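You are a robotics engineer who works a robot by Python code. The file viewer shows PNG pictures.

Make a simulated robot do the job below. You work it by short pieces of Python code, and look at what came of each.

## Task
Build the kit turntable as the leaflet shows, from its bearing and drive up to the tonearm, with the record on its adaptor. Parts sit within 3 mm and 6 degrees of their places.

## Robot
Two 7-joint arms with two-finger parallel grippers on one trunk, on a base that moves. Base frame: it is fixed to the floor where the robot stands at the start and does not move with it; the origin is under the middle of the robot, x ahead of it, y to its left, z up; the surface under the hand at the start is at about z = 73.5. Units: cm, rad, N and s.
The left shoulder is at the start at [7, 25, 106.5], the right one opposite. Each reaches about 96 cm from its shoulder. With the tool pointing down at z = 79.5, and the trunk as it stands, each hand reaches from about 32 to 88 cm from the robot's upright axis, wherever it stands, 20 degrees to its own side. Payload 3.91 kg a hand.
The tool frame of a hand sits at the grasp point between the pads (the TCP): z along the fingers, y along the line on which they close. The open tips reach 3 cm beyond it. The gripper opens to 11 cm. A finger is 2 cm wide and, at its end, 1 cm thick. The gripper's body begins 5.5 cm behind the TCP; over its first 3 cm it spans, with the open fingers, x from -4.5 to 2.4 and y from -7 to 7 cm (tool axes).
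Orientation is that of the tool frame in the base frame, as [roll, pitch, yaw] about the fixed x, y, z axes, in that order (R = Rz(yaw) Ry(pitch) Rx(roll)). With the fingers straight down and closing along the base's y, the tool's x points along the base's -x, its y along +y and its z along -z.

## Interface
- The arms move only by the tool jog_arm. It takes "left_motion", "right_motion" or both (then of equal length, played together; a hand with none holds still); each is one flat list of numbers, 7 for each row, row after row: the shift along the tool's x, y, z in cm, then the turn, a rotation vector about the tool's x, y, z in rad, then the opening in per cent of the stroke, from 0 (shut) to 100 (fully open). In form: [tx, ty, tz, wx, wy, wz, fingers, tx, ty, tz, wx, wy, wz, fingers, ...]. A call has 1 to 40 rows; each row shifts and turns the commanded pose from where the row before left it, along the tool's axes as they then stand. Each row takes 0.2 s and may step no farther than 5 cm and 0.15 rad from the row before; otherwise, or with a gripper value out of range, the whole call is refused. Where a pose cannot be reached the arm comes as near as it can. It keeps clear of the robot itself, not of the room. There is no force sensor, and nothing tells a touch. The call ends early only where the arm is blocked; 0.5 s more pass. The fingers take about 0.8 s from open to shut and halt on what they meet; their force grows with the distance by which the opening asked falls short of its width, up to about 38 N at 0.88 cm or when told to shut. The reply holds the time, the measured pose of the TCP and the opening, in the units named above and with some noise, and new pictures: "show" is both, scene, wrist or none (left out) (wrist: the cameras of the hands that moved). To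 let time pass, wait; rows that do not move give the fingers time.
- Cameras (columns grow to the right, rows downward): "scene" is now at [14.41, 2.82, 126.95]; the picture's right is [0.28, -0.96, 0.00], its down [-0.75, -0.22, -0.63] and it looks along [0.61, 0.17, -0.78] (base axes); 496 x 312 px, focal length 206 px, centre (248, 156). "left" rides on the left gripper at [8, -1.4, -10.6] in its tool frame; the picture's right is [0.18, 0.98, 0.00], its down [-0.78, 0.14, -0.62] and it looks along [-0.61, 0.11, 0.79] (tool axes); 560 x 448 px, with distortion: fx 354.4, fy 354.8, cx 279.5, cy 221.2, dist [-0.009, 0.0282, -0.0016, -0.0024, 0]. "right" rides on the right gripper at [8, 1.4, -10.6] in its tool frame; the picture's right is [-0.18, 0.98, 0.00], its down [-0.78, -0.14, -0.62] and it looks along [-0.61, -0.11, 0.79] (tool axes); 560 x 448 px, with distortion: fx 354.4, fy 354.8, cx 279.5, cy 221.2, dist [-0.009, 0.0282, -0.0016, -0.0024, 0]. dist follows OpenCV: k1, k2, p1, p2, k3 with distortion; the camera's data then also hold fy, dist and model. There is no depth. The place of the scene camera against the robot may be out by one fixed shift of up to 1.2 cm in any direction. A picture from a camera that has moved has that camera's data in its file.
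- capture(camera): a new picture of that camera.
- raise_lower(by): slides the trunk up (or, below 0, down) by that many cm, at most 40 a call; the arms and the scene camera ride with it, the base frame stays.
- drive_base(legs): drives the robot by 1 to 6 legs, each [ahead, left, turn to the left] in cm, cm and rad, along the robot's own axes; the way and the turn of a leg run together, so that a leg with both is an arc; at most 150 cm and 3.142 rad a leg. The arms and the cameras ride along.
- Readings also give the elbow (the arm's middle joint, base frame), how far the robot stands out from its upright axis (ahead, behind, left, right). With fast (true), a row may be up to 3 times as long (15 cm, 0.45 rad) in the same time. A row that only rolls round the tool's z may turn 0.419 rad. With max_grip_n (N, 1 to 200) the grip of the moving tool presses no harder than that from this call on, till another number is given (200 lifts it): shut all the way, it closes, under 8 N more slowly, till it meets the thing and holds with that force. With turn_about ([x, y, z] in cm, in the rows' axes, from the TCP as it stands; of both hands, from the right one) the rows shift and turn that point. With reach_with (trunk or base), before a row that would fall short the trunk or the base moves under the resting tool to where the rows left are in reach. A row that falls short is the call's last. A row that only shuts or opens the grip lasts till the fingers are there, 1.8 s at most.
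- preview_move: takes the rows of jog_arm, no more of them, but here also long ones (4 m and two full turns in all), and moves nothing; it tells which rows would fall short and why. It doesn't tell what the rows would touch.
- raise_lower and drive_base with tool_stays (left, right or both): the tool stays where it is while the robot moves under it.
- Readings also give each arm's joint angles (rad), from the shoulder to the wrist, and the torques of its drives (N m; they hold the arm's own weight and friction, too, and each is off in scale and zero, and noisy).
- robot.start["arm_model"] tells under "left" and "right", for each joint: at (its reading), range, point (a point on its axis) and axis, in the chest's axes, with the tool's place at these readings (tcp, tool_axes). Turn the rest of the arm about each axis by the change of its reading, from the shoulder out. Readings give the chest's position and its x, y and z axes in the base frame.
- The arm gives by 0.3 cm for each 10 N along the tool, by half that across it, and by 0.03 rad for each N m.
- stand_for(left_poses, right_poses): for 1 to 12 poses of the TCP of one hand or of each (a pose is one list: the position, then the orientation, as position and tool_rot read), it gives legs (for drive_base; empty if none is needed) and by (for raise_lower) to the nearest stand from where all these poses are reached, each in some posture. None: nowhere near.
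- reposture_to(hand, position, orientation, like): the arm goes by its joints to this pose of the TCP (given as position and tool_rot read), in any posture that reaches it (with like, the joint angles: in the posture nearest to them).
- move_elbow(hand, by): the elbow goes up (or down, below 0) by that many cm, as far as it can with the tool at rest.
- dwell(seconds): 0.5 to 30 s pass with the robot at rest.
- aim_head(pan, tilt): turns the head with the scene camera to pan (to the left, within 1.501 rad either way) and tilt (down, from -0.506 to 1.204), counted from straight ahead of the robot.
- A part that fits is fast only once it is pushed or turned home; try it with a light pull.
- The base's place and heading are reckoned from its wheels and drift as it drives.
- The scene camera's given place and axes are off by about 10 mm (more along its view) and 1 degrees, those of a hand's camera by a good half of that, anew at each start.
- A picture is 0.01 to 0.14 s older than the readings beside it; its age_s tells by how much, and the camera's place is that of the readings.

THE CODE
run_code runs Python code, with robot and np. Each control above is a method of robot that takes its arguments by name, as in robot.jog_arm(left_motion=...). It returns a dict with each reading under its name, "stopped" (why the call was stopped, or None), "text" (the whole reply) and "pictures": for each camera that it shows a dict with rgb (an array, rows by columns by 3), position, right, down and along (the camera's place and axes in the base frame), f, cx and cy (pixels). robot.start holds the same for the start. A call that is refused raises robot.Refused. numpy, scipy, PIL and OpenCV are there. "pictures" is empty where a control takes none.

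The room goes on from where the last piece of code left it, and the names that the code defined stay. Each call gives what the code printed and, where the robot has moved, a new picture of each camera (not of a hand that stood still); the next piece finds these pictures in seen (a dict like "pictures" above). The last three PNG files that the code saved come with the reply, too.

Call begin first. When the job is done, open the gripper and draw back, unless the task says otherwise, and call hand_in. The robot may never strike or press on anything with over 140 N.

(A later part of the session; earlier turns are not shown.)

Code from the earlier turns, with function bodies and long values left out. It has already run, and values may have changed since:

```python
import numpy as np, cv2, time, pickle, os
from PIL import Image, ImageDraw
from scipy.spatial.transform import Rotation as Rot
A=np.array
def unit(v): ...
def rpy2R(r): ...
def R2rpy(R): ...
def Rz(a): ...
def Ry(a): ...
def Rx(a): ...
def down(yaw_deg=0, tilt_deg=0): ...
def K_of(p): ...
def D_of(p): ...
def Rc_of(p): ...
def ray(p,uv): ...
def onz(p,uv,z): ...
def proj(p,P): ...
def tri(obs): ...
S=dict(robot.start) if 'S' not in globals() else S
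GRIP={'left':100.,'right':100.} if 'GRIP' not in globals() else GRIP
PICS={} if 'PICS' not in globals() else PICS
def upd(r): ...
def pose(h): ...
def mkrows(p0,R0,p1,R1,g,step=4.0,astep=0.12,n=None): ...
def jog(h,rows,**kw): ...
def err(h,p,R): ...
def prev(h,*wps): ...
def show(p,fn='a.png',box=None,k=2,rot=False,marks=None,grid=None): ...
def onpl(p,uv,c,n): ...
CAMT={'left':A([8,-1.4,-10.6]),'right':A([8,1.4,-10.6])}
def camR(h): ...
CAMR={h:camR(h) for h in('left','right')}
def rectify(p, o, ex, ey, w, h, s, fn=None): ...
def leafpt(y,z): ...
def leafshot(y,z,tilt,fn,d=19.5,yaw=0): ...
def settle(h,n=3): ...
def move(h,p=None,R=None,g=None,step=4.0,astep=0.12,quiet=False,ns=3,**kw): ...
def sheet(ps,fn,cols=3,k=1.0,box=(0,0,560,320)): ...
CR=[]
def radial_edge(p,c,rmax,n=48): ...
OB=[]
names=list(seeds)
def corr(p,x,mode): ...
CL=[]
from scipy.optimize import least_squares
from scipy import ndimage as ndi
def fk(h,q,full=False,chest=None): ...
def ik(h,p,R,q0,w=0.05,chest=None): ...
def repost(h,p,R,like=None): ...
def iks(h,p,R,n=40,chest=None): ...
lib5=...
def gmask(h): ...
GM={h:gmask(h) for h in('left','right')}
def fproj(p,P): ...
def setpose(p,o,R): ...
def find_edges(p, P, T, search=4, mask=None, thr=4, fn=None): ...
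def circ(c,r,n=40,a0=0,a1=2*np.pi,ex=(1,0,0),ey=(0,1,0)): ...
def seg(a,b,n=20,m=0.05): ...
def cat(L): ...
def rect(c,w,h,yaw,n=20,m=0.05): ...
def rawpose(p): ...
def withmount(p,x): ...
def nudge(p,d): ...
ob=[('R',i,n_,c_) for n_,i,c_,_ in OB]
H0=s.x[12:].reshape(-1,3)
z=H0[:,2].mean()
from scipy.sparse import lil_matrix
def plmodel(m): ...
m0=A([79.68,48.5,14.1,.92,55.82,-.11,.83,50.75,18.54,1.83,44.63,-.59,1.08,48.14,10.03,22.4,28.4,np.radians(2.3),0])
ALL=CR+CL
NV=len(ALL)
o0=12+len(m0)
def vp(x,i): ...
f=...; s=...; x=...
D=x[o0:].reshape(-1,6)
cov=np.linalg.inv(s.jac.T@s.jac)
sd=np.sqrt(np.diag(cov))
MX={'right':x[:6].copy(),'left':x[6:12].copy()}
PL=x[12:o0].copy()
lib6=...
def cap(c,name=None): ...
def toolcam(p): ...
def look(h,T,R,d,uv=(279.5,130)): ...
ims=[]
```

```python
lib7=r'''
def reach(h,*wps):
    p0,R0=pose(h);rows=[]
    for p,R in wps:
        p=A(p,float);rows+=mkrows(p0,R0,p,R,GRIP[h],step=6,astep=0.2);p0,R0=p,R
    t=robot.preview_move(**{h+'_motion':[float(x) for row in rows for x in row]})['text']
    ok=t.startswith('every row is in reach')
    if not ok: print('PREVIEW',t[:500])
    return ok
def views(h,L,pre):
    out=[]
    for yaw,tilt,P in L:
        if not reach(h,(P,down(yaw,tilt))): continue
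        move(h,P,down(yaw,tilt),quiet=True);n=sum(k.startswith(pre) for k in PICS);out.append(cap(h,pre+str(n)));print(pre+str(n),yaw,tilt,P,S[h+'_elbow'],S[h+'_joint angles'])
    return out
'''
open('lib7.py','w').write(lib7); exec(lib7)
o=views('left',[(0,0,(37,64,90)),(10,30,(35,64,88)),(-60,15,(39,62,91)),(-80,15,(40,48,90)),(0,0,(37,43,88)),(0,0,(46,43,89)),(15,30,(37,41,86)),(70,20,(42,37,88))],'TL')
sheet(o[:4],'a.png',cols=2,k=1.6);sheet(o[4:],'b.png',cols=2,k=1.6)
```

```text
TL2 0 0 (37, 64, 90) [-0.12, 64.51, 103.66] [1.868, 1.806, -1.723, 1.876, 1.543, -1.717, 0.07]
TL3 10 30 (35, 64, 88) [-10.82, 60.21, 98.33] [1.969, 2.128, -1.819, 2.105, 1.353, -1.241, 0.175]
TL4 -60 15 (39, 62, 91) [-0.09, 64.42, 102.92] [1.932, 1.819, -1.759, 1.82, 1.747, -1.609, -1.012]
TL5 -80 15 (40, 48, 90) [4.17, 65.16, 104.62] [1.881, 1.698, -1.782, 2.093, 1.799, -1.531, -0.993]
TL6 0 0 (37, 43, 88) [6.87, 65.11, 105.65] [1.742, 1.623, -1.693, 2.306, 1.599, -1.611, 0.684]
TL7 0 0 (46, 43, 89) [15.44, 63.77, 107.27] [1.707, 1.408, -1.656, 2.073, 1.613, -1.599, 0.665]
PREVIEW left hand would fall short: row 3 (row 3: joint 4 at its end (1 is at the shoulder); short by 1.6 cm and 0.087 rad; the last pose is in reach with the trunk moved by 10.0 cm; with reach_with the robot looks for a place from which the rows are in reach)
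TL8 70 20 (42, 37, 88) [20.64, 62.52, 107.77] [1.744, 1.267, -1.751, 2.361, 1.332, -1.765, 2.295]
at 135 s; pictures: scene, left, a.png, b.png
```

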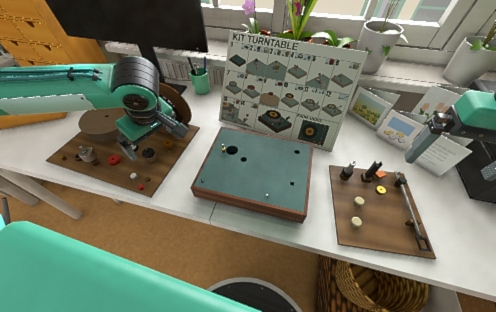

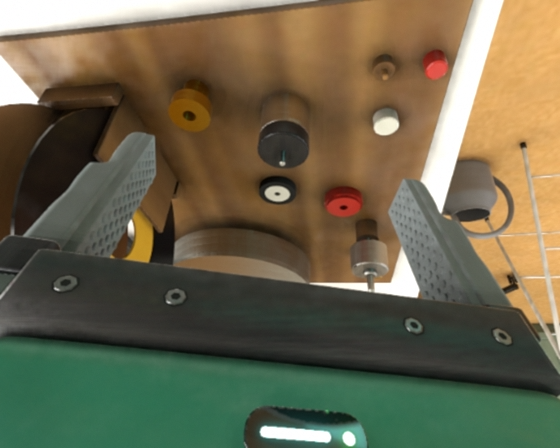

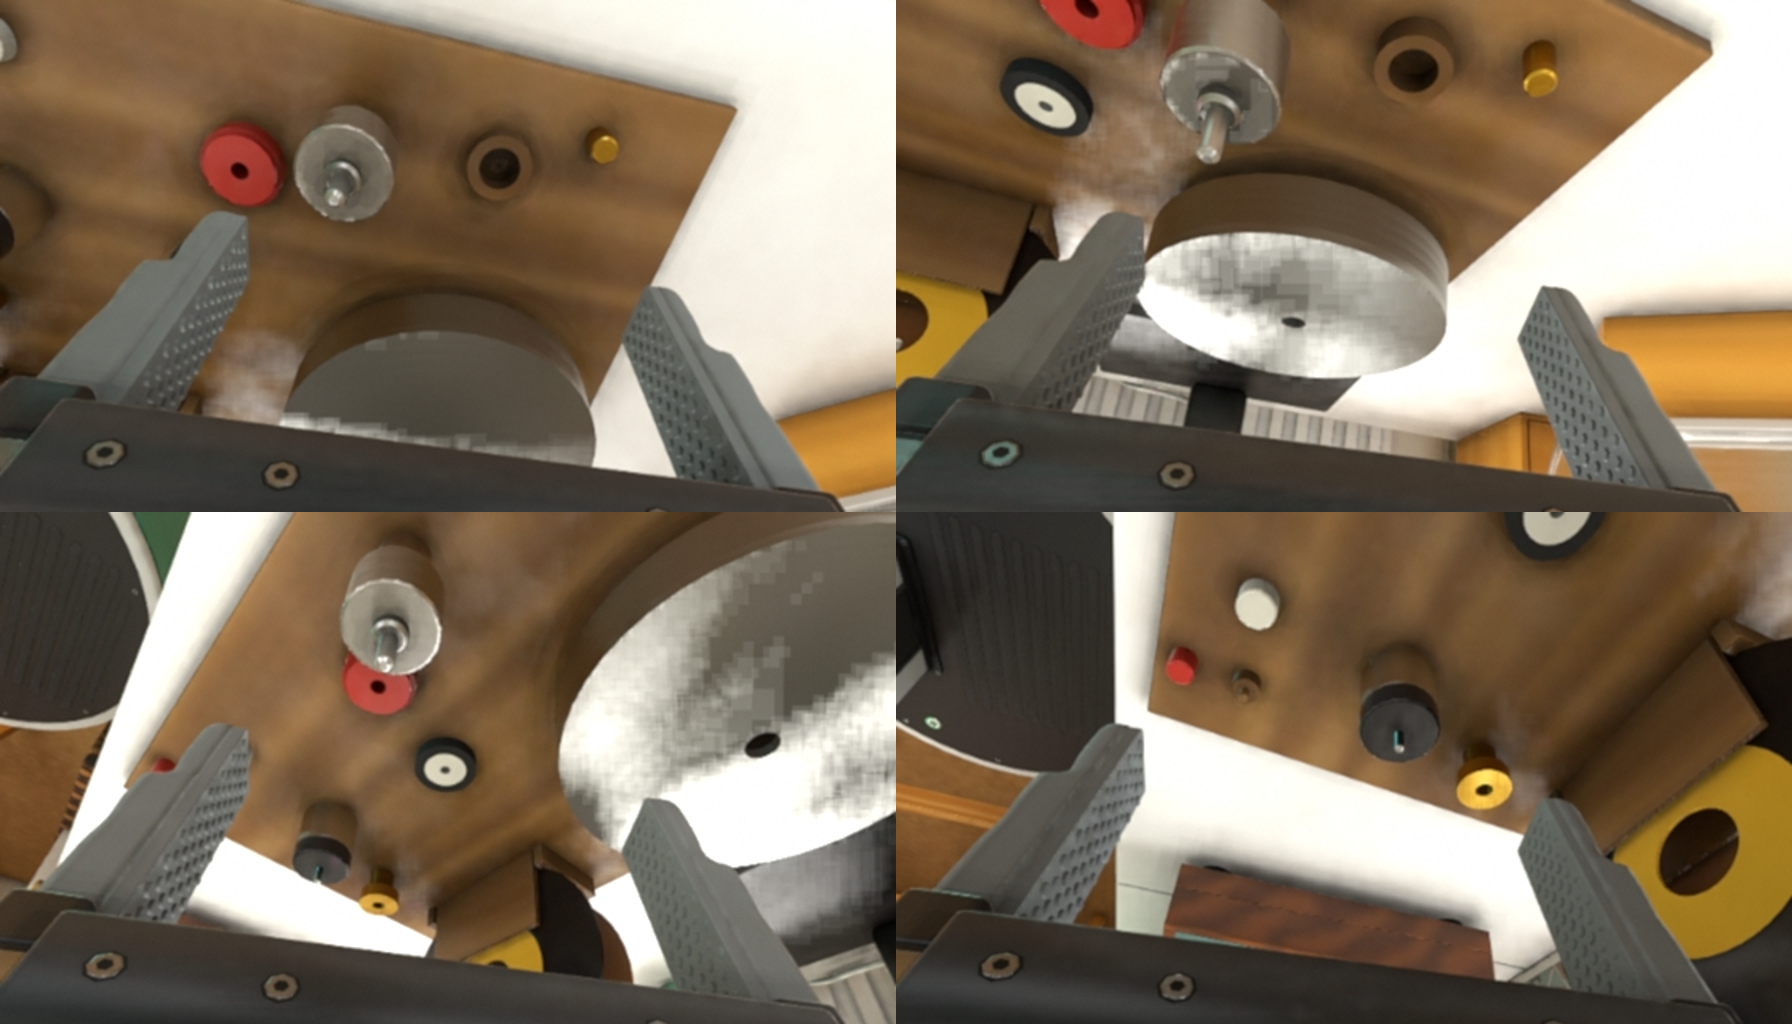

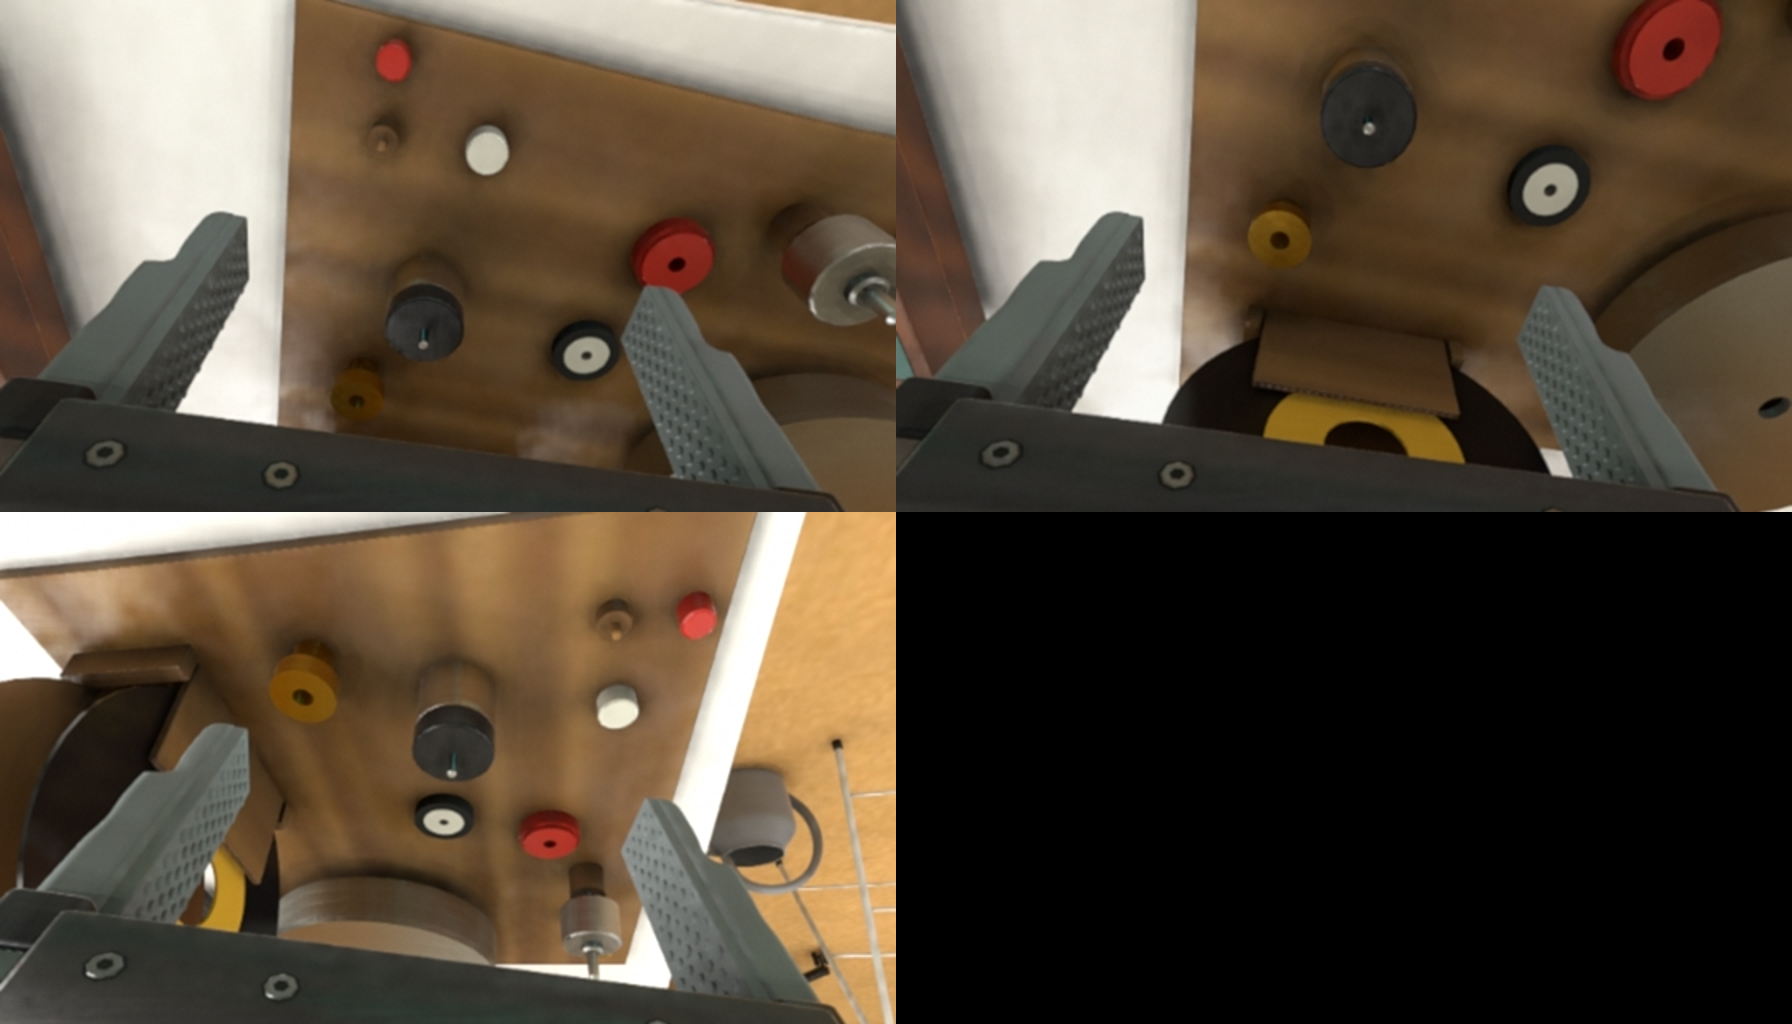

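```python
move('left',[42,34,98],down(0,0))
ims=[]
for pan,tilt in[(1.5,0.7),(-1.5,0.7),(0.9,0.5),(-0.8,0.5)]:
    r=upd(robot.aim_head(pan=pan,tilt=tilt));ims.append(show(r['pictures']['scene'],None,k=1.8));PICS['sc%.1f'%pan]=r['pictures']['scene']
sheet(ims,'a.png',cols=2)
upd(robot.aim_head(pan=0.281,tilt=0.885));
```

```text
left at [42.14 33.94 97.98] err [-0.14  0.06  0.02] [0.263 0.057 0.149] open 10.99
at 150 s; pictures: scene, left, a.png
```

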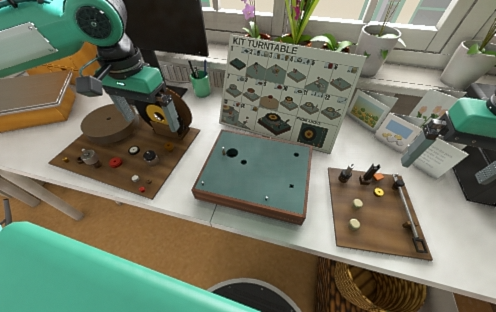

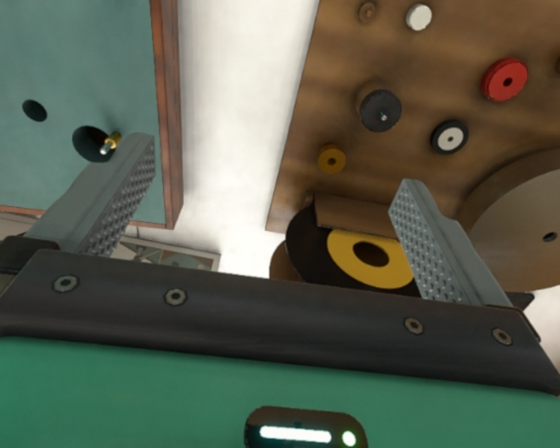

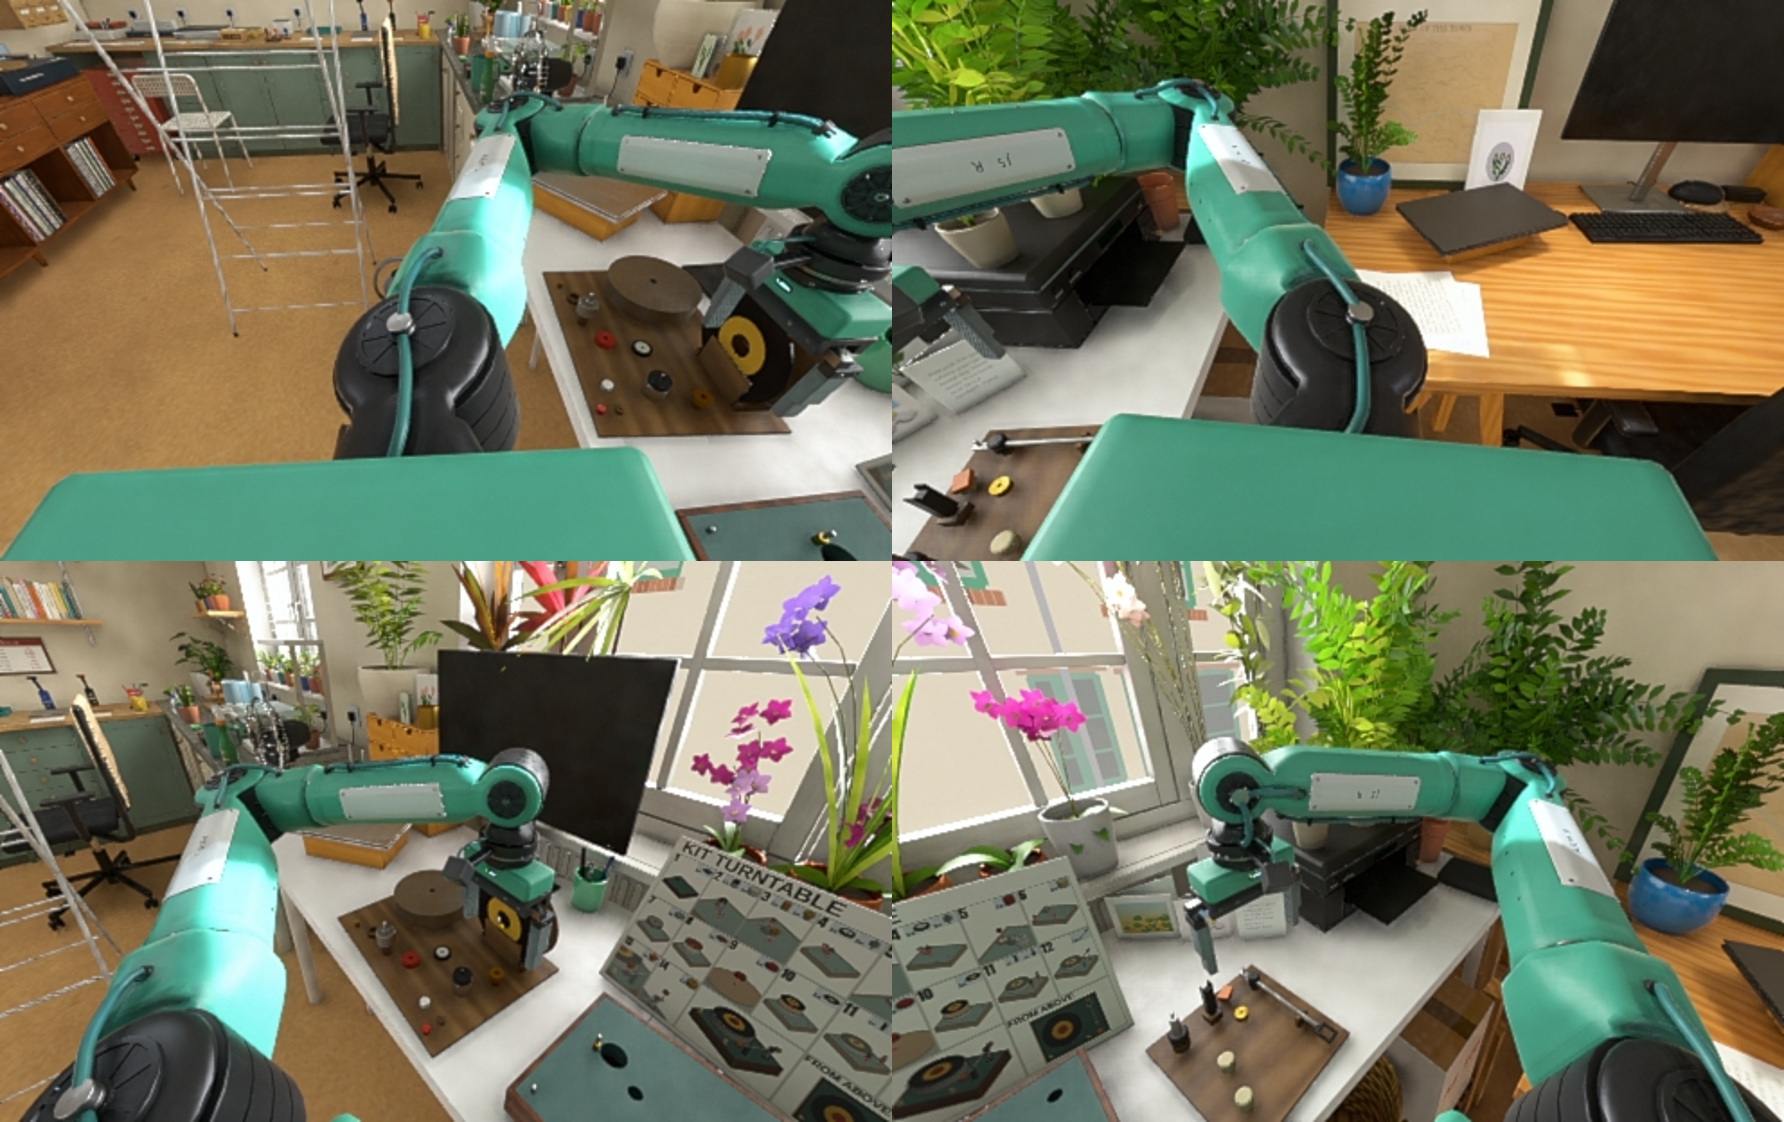

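```python
lib8=r'''
def hidden(o,P,c,R,segs,eps=0.03):
    # is P hidden from o by solid cylinders (r,z0,z1) about axis R[:,2] through c
    o=(A(o)-c)@R;P=(P-c)@R;d=P-o;L=np.linalg.norm(d,axis=1);hid=np.zeros(len(P),bool)
    for r,z0,z1 in segs:
        if r<=eps or z1-z0<2*eps: continue
        a=(d[:,:2]**2).sum(1)+1e-12;b=d[:,:2]@o[:2];cc=o[:2]@o[:2]-(r-eps)**2;D=b*b-a*cc;s=np.sqrt(np.maximum(D,0))
        t0=(-b-s)/a;t1=(-b+s)/a;u0=(z0+eps/3-o[2])/(d[:,2]+1e-12);u1=(z1-eps/3-o[2])/(d[:,2]+1e-12)
        lo=np.maximum(t0,np.minimum(u0,u1));hi=np.minimum(np.minimum(t1,np.maximum(u0,u1)),1)
        hid|=(D>0)&(hi>lo)
    return hid
def cylpts(o,c,segs,R=np.eye(3),n=36):
    # segs: (r,z0,z1,flags) flags: t top circle, b bottom circle, s sides, x not solid
    L=[];ol=(A(o)-c)@R
    for r,z0,z1,fl in segs:
        if 't' in fl: L.append(circ([0,0,z1],r,n))
        if 'b' in fl: L.append(circ([0,0,z0],r,n))
        if 's' in fl:
            a=np.arctan2(ol[1],ol[0]);b=np.arccos(min(r/np.hypot(ol[0],ol[1]),1))
            for sg in(-1,1):
                q=r*A([np.cos(a+sg*b),np.sin(a+sg*b),0]);L.append(seg(q+[0,0,z0],q+[0,0,z1],8,0.12))
    P,T=cat(L);return c+P@R.T,T@R.T
def solid(segs): return [(r,a,b) for r,a,b,fl in segs if 'x' not in fl]
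def fitmodel(ps,model,x0,sig=None,searches=(5,3,2,1.5),vis=None,fn=None,thr=3,k=None,nud=True,mask=True,quiet=False,efn=None,pad=12):
    # model(x,p)->P,T ; vis(x,p,P)->bool
    x0=A(x0,float);n=len(x0);sig=np.full(n,1.0) if sig is None else A(sig,float);x=np.r_[x0,np.zeros(3*len(ps) if nud else 0)]
    cam=lambda x,i:setpose(ps[i],ps[i]['position']+x[n+3*i:n+3*i+3],ps[i]['R']) if nud else ps[i]
    for se in searches:
        E=[]
        for i in range(len(ps)):
            p=cam(x,i);P,T=model(x[:n],p);mk=p.get('mask',GM[p['cam']] if (mask and p['open']>10) else None)
            ok,uv,nn=find_edges(p,P,T,se,mk,thr,efn)
            ok&=((P-p['position'])@p['R'][:,2])>2
            if vis is not None: ok&=vis(x[:n],p,P)
            E.append((ok,uv,nn))
        def f(x):
            r=[(x[:n]-x0)/sig,x[n:]/0.02]
            for i,(ok,uv,nn) in enumerate(E):
                p=cam(x,i);P,T=model(x[:n],p);e=((fproj(p,P[ok])-uv[ok])*nn[ok]).sum(1)/0.6;r.append(np.sign(e)*np.sqrt(np.log1p(e*e)))
            return np.concatenate(r)
        s=least_squares(f,x,x_scale='jac',max_nfev=25);x=s.x
    sd=np.sqrt(np.diag(np.linalg.pinv(s.jac.T@s.jac)))[:n]
    if not quiet: print('fit',x[:n],'sd',sd,'rms %.2f'%np.sqrt(np.mean(s.fun**2)),'n',[int(e[0].sum()) for e in E])
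    ims=[]
    for i,(ok,uv,nn) in enumerate(E):
        if ok.sum()<3: continue
        p=cam(x,i);P,T=model(x[:n],p);q=fproj(p,P)
        v=vis(x[:n],p,P) if vis is not None else np.ones(len(P),bool)
        q=q[v&(q[:,0]>0)&(q[:,0]<560)&(q[:,1]>0)&(q[:,1]<448)]
        if len(q)==0: continue
        lo=q.min(0)-pad;hi=q.max(0)+pad;c=(lo+hi)/2;w=(hi-lo).max()/2;box=[int(round(b)) for b in(c[0]-w,c[1]-w,c[0]+w,c[1]+w)];kk=(k or 300)/(box[2]-box[0])
        im=show(p,None,box=box,k=kk);im=im.point(lambda v:int(255*(v/255)**0.75));d=ImageDraw.Draw(im)
        for u,v_ in q: a,b=(u-box[0]+.5)*kk-.5,(v_-box[1]+.5)*kk-.5;d.rectangle([a-.5,b-.5,a+.5,b+.5],fill=(0,255,0))
        ims.append(im)
    if fn and ims: sheet(ims,fn,cols=min(len(ims),5))
    return x[:n],ims
def fitcyl(ps,segf,x0,sig=None,**kw):
    # x[0:2]: axis; segf(x)->segs in world z
    mo=lambda x,p:cylpts(p['position'],A([x[0],x[1],0.]),segf(x))
    vi=lambda x,p,P:~hidden(p['position'],P,A([x[0],x[1],0.]),np.eye(3),solid(segf(x)))
    return fitmodel(ps,mo,x0,sig,vis=vi,**kw)
def PP(*n): return [PICS[k] for k in n]
'''
open('lib8.py','w').write(lib8); exec(lib8)
c6=lambda u,v:(PICS['TL6'],(u/1.6,v/1.6));c8=lambda u,v:(PICS['TL8'],(u/1.6,(v-512)/1.6));c2=lambda u,v:(PICS['TL2'],(u/1.6,v/1.6));c3=lambda u,v:(PICS['TL3'],((u-896)/1.6,v/1.6));c4=lambda u,v:(PICS['TL4'],(u/1.6,(v-512)/1.6))
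for n_,ob in dict(cap=[c6(393,62),c8(696,623)],pad=[c6(487,152),c8(618,712)],motor=[c6(424,322),c8(453,751)],shaft=[c6(423,344),c8(452,773)],bush=[c6(357,400),c8(302,696)],idler=[c6(586,355),c8(444,822)],adap=[c6(677,264),c8(549,843),c2(240,171)],
  sp=[c2(343,172),c3(1219,99),c4(391,625)],sptip=[c2(335,198),c3(1209,157),c4(385,663)],pulley=[c2(604,150),c3(1541,82)],ring=[c2(500,168),c3(1414,68)],plat=[c3(1294,322),c4(762,744),(PICS['TL1'],(302,207))],tray=[c2(736,108),c3(1712,43)],peg=[c6(383,146),c8(617,634)]).items():
    print(n_,*tri(ob))
```

```text
cap [33.612 40.389 75.297] [0.015 0.015]
pad [36.238 44.684 75.245] [0.021 0.021]
motor [43.444 43.301 78.147] [0.114 0.114]
shaft [43.499 43.291 79.536] [0.018 0.018]
bush [49.681 40.64  77.011] [0.011 0.011]
idler [45.783 52.37  75.173] [0.025 0.025]
adap [39.619 54.683 75.458] [0.018 0.037 0.039]
sp [37.194 59.825 79.75 ] [0.041 0.109 0.094]
sptip [37.236 59.877 82.073] [0.021 0.021 0.014]
pulley [35.64  70.675 75.641] [0. 0.]
ring [37.504 66.393 74.974] [0.025 0.025]
plat [53.131 66.215 79.027] [0.03  0.028 0.051]
tray [33.395 76.782 73.221] [0.07 0.07]
peg [36.668 40.348 75.564] [0.067 0.067]
at 150 s; pictures: none, as the robot has not moved
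```

```python
TLs=PP(*['TL%d'%i for i in range(9)])
I=[]
print('motor');xm,im=fitcyl(PP('TL0','TL5','TL6','TL7','TL8'),lambda x:[(x[2],x[3],x[4],'tsb'),(x[5],x[4],x[6],'ts')],[43.48,43.3,1.75,74,78.2,0.2,79.5]);I+=im
print('pad');xp,im=fitcyl(PP('TL5','TL6','TL8'),lambda x:[(x[2],x[3],x[4],'tsb')],[36.24,44.68,0.85,74,75.2]);I+=im
print('cap');xc,im=fitcyl(PP('TL5','TL6','TL8'),lambda x:[(x[2],x[3],x[4],'tsb')],[33.6,40.39,0.65,74,75.3]);I+=im
print('pulley');xu,im=fitcyl(PP('TL2','TL3'),lambda x:[(x[2],x[3],x[4],'tsb')],[35.64,70.67,0.55,74,75.6]);I+=im
print('bush');xb,im=fitcyl(PP('TL0','TL1','TL4','TL5','TL6','TL7','TL8'),lambda x:[(x[2],x[3],x[4],'tsb'),(x[5],x[6],x[3],'sb'),(x[7],0,x[4],'tx')],[49.68,40.64,1.35,76,77,0.85,74,0.4]);I+=im
sheet(I,'a.png',cols=5)
```

```text
motor
fit [43.554 43.318  1.779 74.013 78.382  0.19  79.499] sd [0.012 0.01  0.004 0.032 0.022 0.003 0.021] rms 0.65 n [115, 117, 118, 115, 121]
pad
fit [36.279 44.668  0.88  74.419 75.349] sd [0.013 0.014 0.003 0.029 0.025] rms 0.32 n [72, 71, 72]
cap
fit [33.588 40.358  0.642 74.29  75.375] sd [0.012 0.014 0.003 0.029 0.025] rms 0.48 n [74, 66, 72]
pulley
fit [35.59  70.605  0.582 74.262 75.754] sd [0.037 0.035 0.005 0.079 0.073] rms 0.51 n [68, 73]
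bush
fit [49.641 40.617  1.394 76.103 77.093  0.879 74.379  0.411] sd [0.012 0.01  0.003 0.02  0.017 0.007 0.023 0.004] rms 0.46 n [122, 129, 136, 132, 131, 116, 128]
at 150 s; pictures: a.png
```

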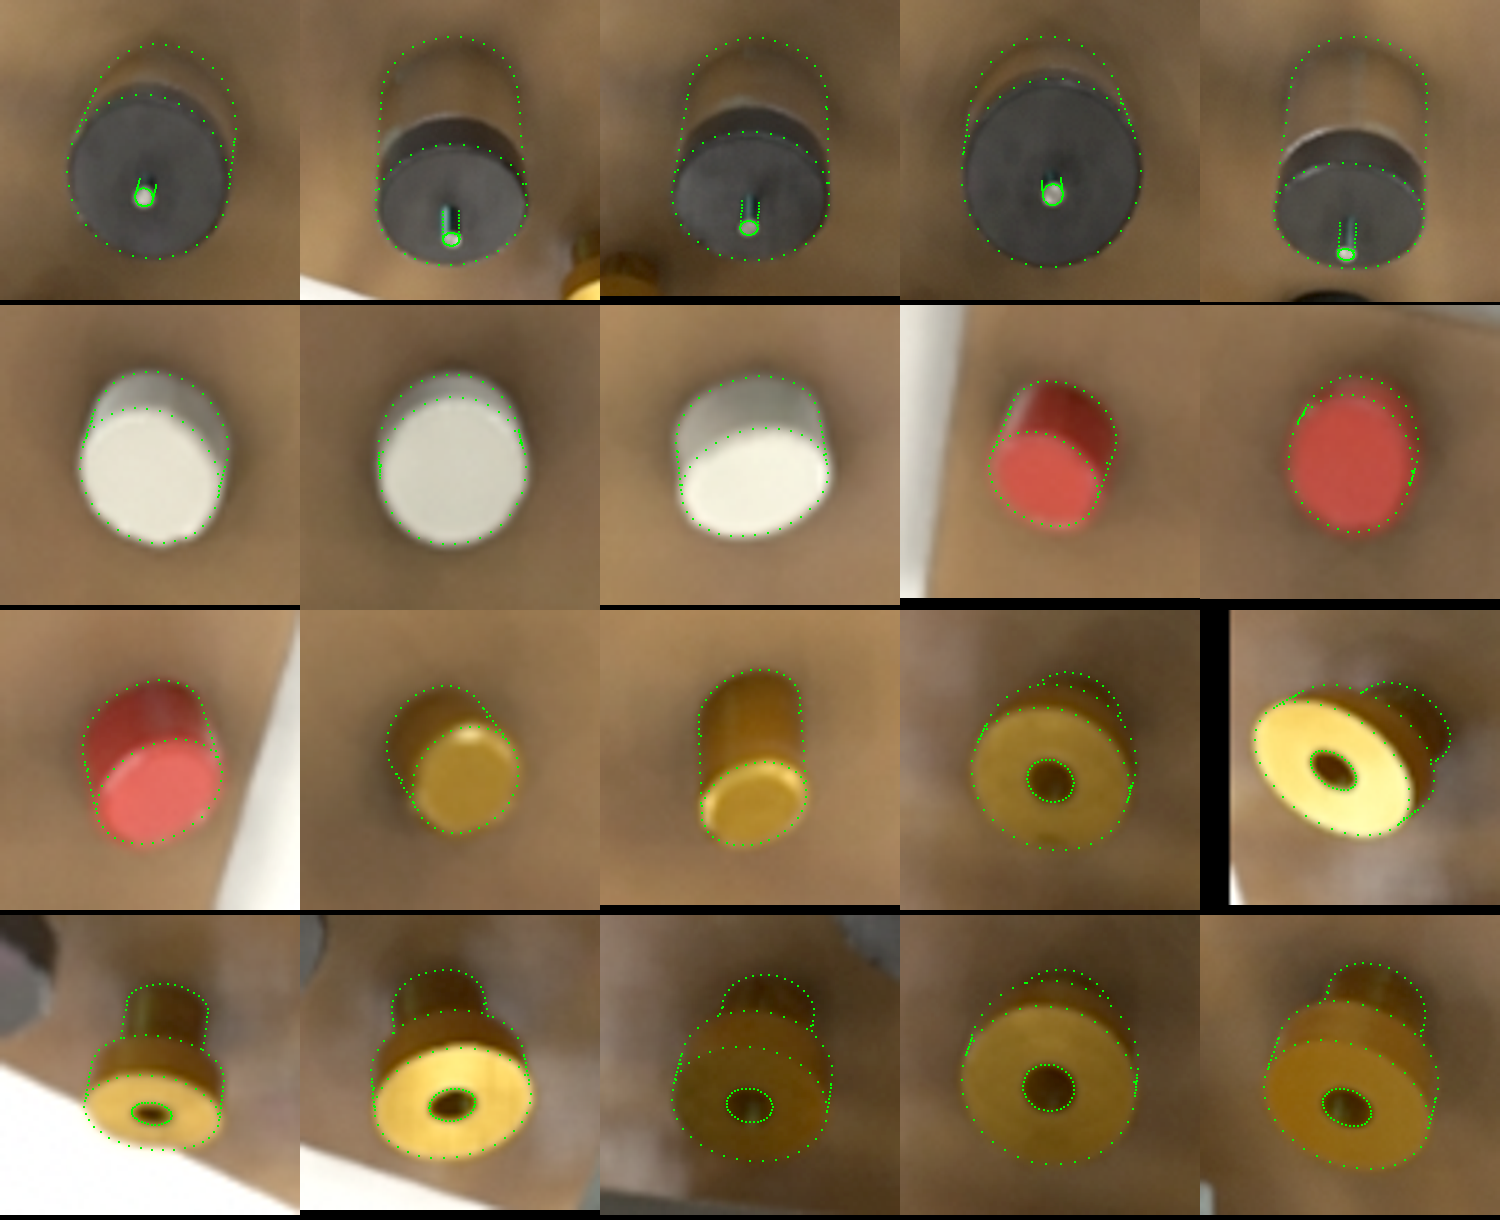

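```python
I=[]
print('idler');xi,im=fitcyl(PP('TL0','TL1','TL3','TL4','TL7'),lambda x:[(x[2],x[3],x[4],'tsb'),(x[5],0,x[4],'tx'),(x[6],0,x[4],'tx')],[45.8,52.37,1.7,74.35,75.2,1.1,0.27],searches=(3,2,1.5));I+=im
print('adap');xa,im=fitcyl(PP('TL0','TL2','TL6','TL7','TL8'),lambda x:[(x[2],x[3],x[4],'sb'),(x[5],x[4],x[6],'t'),(x[7],0,x[6],'tx')],[39.62,54.68,1.85,74.35,75.2,1.7,75.5,0.4],searches=(3,2,1.5));I+=im
print('spindle');xs,im=fitcyl(PP('TL0','TL2','TL3','TL4','TL8'),lambda x:[(x[2],x[3],x[4],'tsb'),(x[5],x[4],x[6],'tsb'),(x[7],x[6],x[8],'ts')],[37.22,59.86,1.75,76.8,79.75,0.6,80.2,0.35,82.1],searches=(4,3,2,1.5));I+=im
print('platter');xl,im=fitcyl(PP('TL0','TL1','TL2','TL3','TL4'),lambda x:[(x[2],x[3],x[4],'tsb'),(x[5],0,x[4],'tx')],[53.13,66.2,8.7,75,79.03,0.65],searches=(8,5,3,2,1.5));I+=im
sheet(I,'a.png',cols=5)
ims=[]
for k in('CL14','CR9','CR15','CR14','CL8'):
    p=PICS[k]
    for P in([49.8,21,81],[38.3,22.0,80.3],[38.9,4.3,80.3]):
        u,v=fproj(p,P)[0]
        ims.append(show(p,None,box=(u-30,v-30,u+30,v+30),k=5,grid=10))
sheet([ims[j*3+i] for i in range(3) for j in range(5)],'b.png',cols=5)
```

```text
idler
fit [45.842 52.389  1.789 74.332 75.112  1.222  0.255] sd [0.014 0.01  0.003 0.025 0.021 0.004 0.004] rms 0.33 n [141, 143, 144, 142, 143]
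adap
fit [39.616 54.644  1.853 74.319 75.201  1.608 75.501  0.374] sd [0.011 0.013 0.005 0.028 1.    0.004 0.022 0.004] rms 0.37 n [105, 105, 95, 83, 108]
spindle
fit [37.218 59.818  1.879 77.298 79.841  0.653 80.266  0.331 82.048] sd [0.011 0.011 0.003 0.022 0.017 0.003 0.018 0.003 0.016] rms 0.69 n [181, 177, 169, 185, 144]
platter
fit [53.159 66.192  9.016 75.681 79.05   0.703] sd [0.026 0.012 0.011 0.032 0.025 0.006] rms 0.46 n [56, 91, 45, 90, 69]
at 150 s; pictures: a.png, b.png
```

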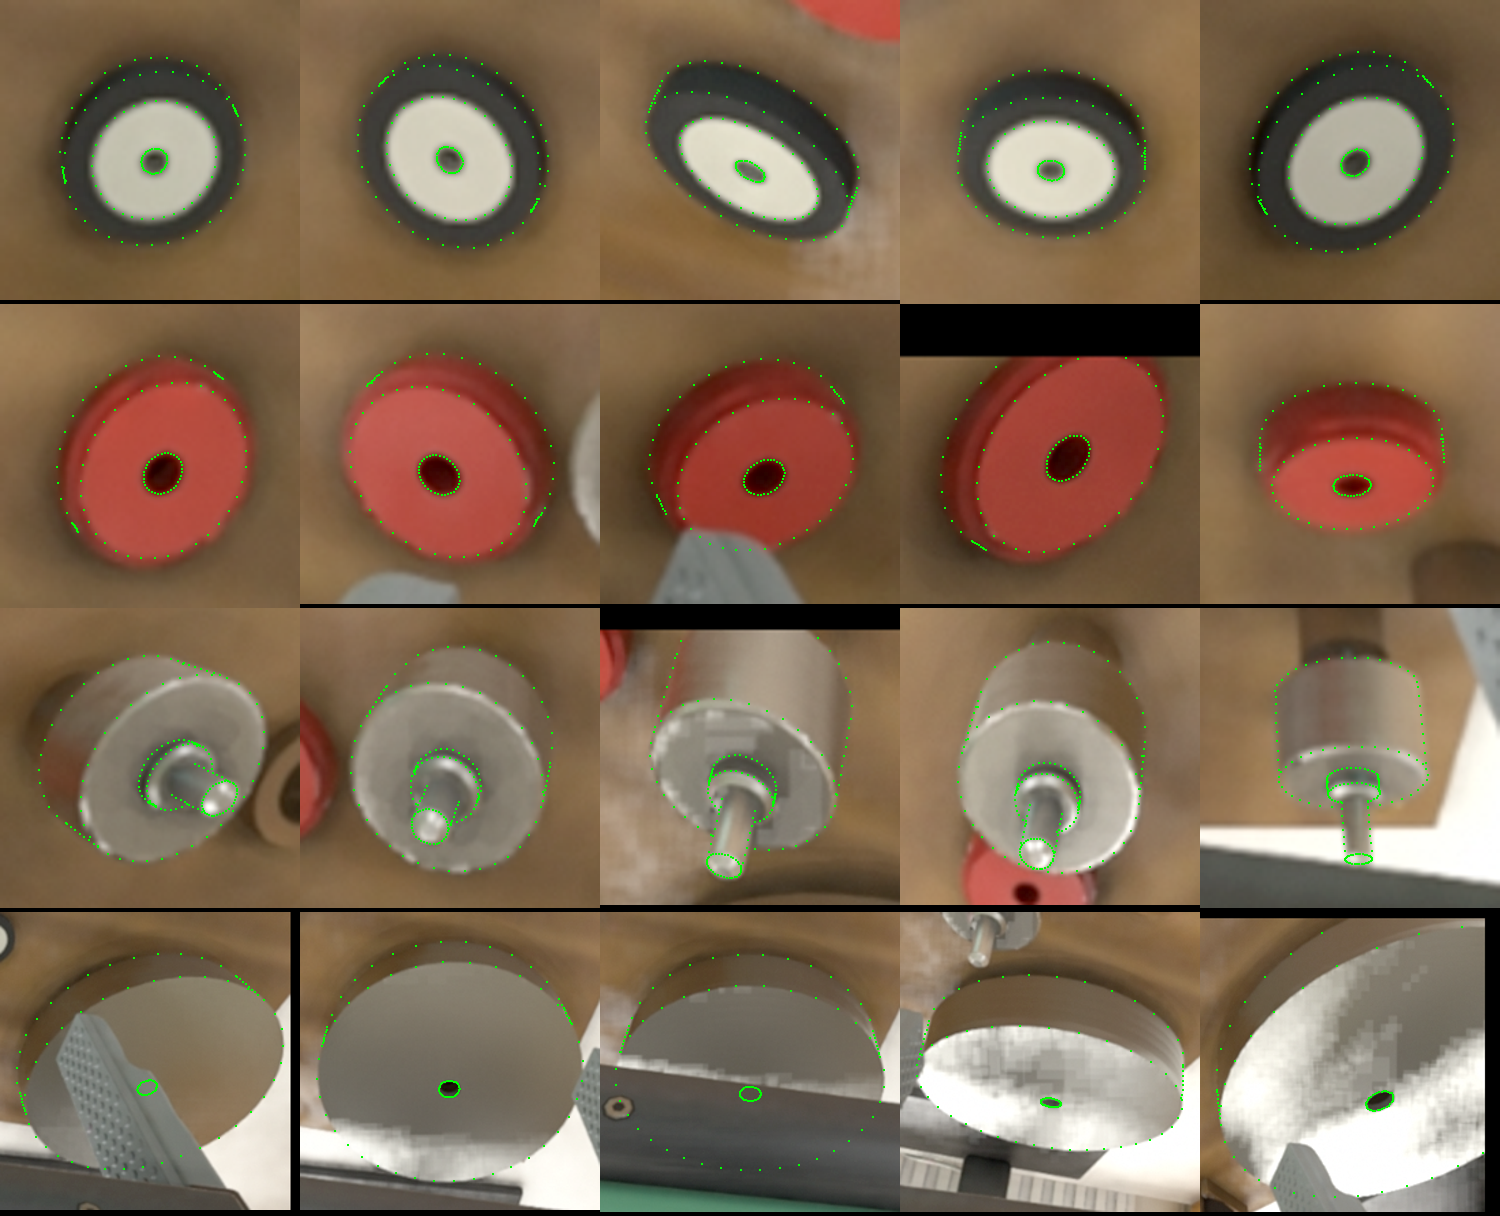

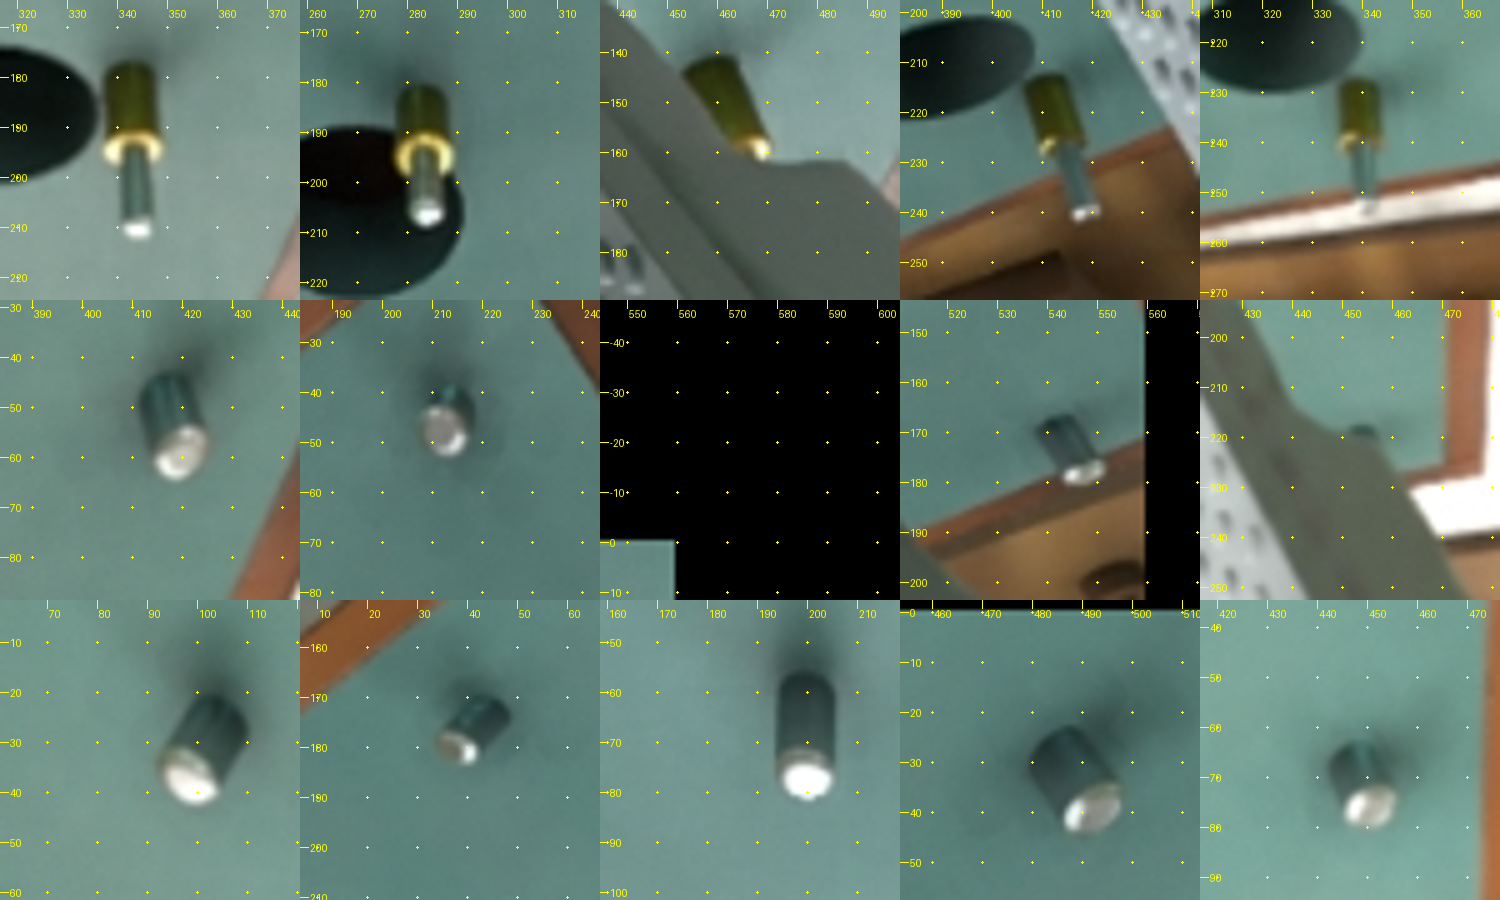

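```python
ZP=79.71
print(tri([(PICS['CL14'],(344,210)),(PICS['CR9'],(284,206)),(PICS['CR14'],(419,240))]))
print(tri([(PICS['CL14'],(419.5,59)),(PICS['CR9'],(212.5,47.5)),(PICS['CR14'],(547,178))]))
print(tri([(PICS['CL14'],(98.5,37)),(PICS['CR9'],(38,180)),(PICS['CR14'],(494,39)),(PICS['CR15'],(200,77))]))
a=tri([(PICS['CL14'],(344,210)),(PICS['CR9'],(284,206)),(PICS['CR14'],(419,240))])[0]
b=tri([(PICS['CL14'],(419.5,59)),(PICS['CR9'],(212.5,47.5)),(PICS['CR14'],(547,178))])[0]
c_=tri([(PICS['CL14'],(98.5,37)),(PICS['CR9'],(38,180)),(PICS['CR14'],(494,39)),(PICS['CR15'],(200,77))])[0]
I=[]
xip,im=fitcyl(PP('CL14','CR9','CR14','CR17','CL16','CR1','CR2','CR3','CL7','CL5'),lambda x:[(x[2],ZP,x[3],'tsb'),(x[4],x[3],x[5],'ts')],[a[0],a[1],0.4,81.3,0.22,a[2]],searches=(2.5,2,1.5),pad=6);I+=im
xk1,im=fitcyl(PP('CL14','CR9','CR3','CL13','CL5'),lambda x:[(x[2],ZP,x[3],'tsb')],[b[0],b[1],0.3,b[2]],searches=(2.5,2,1.5),pad=6);I+=im
xk2,im=fitcyl(PP('CL14','CR14','CR15','CL8','CR13'),lambda x:[(x[2],ZP,x[3],'tsb')],[c_[0],c_[1],0.3,c_[2]],searches=(2.5,2,1.5),pad=6);I+=im
sheet(I,'a.png',cols=5)
```

```text
(array([49.481, 20.617, 82.721]), array([0.015, 0.01 , 0.019]))
(array([38.033, 22.156, 80.749]), array([0.022, 0.018, 0.024]))
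(array([38.785,  4.894, 80.848]), array([0.009, 0.028, 0.064, 0.06 ]))
fit [49.48  20.617  0.436 81.186  0.234 82.687] sd [0.008 0.008 0.002 0.01  0.002 0.009] rms 0.57 n [121, 120, 118, 120, 115, 114, 120, 120, 117, 117]
fit [38.013 22.138  0.271 80.8  ] sd [0.01  0.01  0.003 0.015] rms 0.65 n [74, 75, 76, 75, 75]
fit [38.792  4.855  0.287 80.798] sd [0.01  0.011 0.002 0.009] rms 0.56 n [75, 76, 74, 75, 75]
at 150 s; pictures: a.png
```

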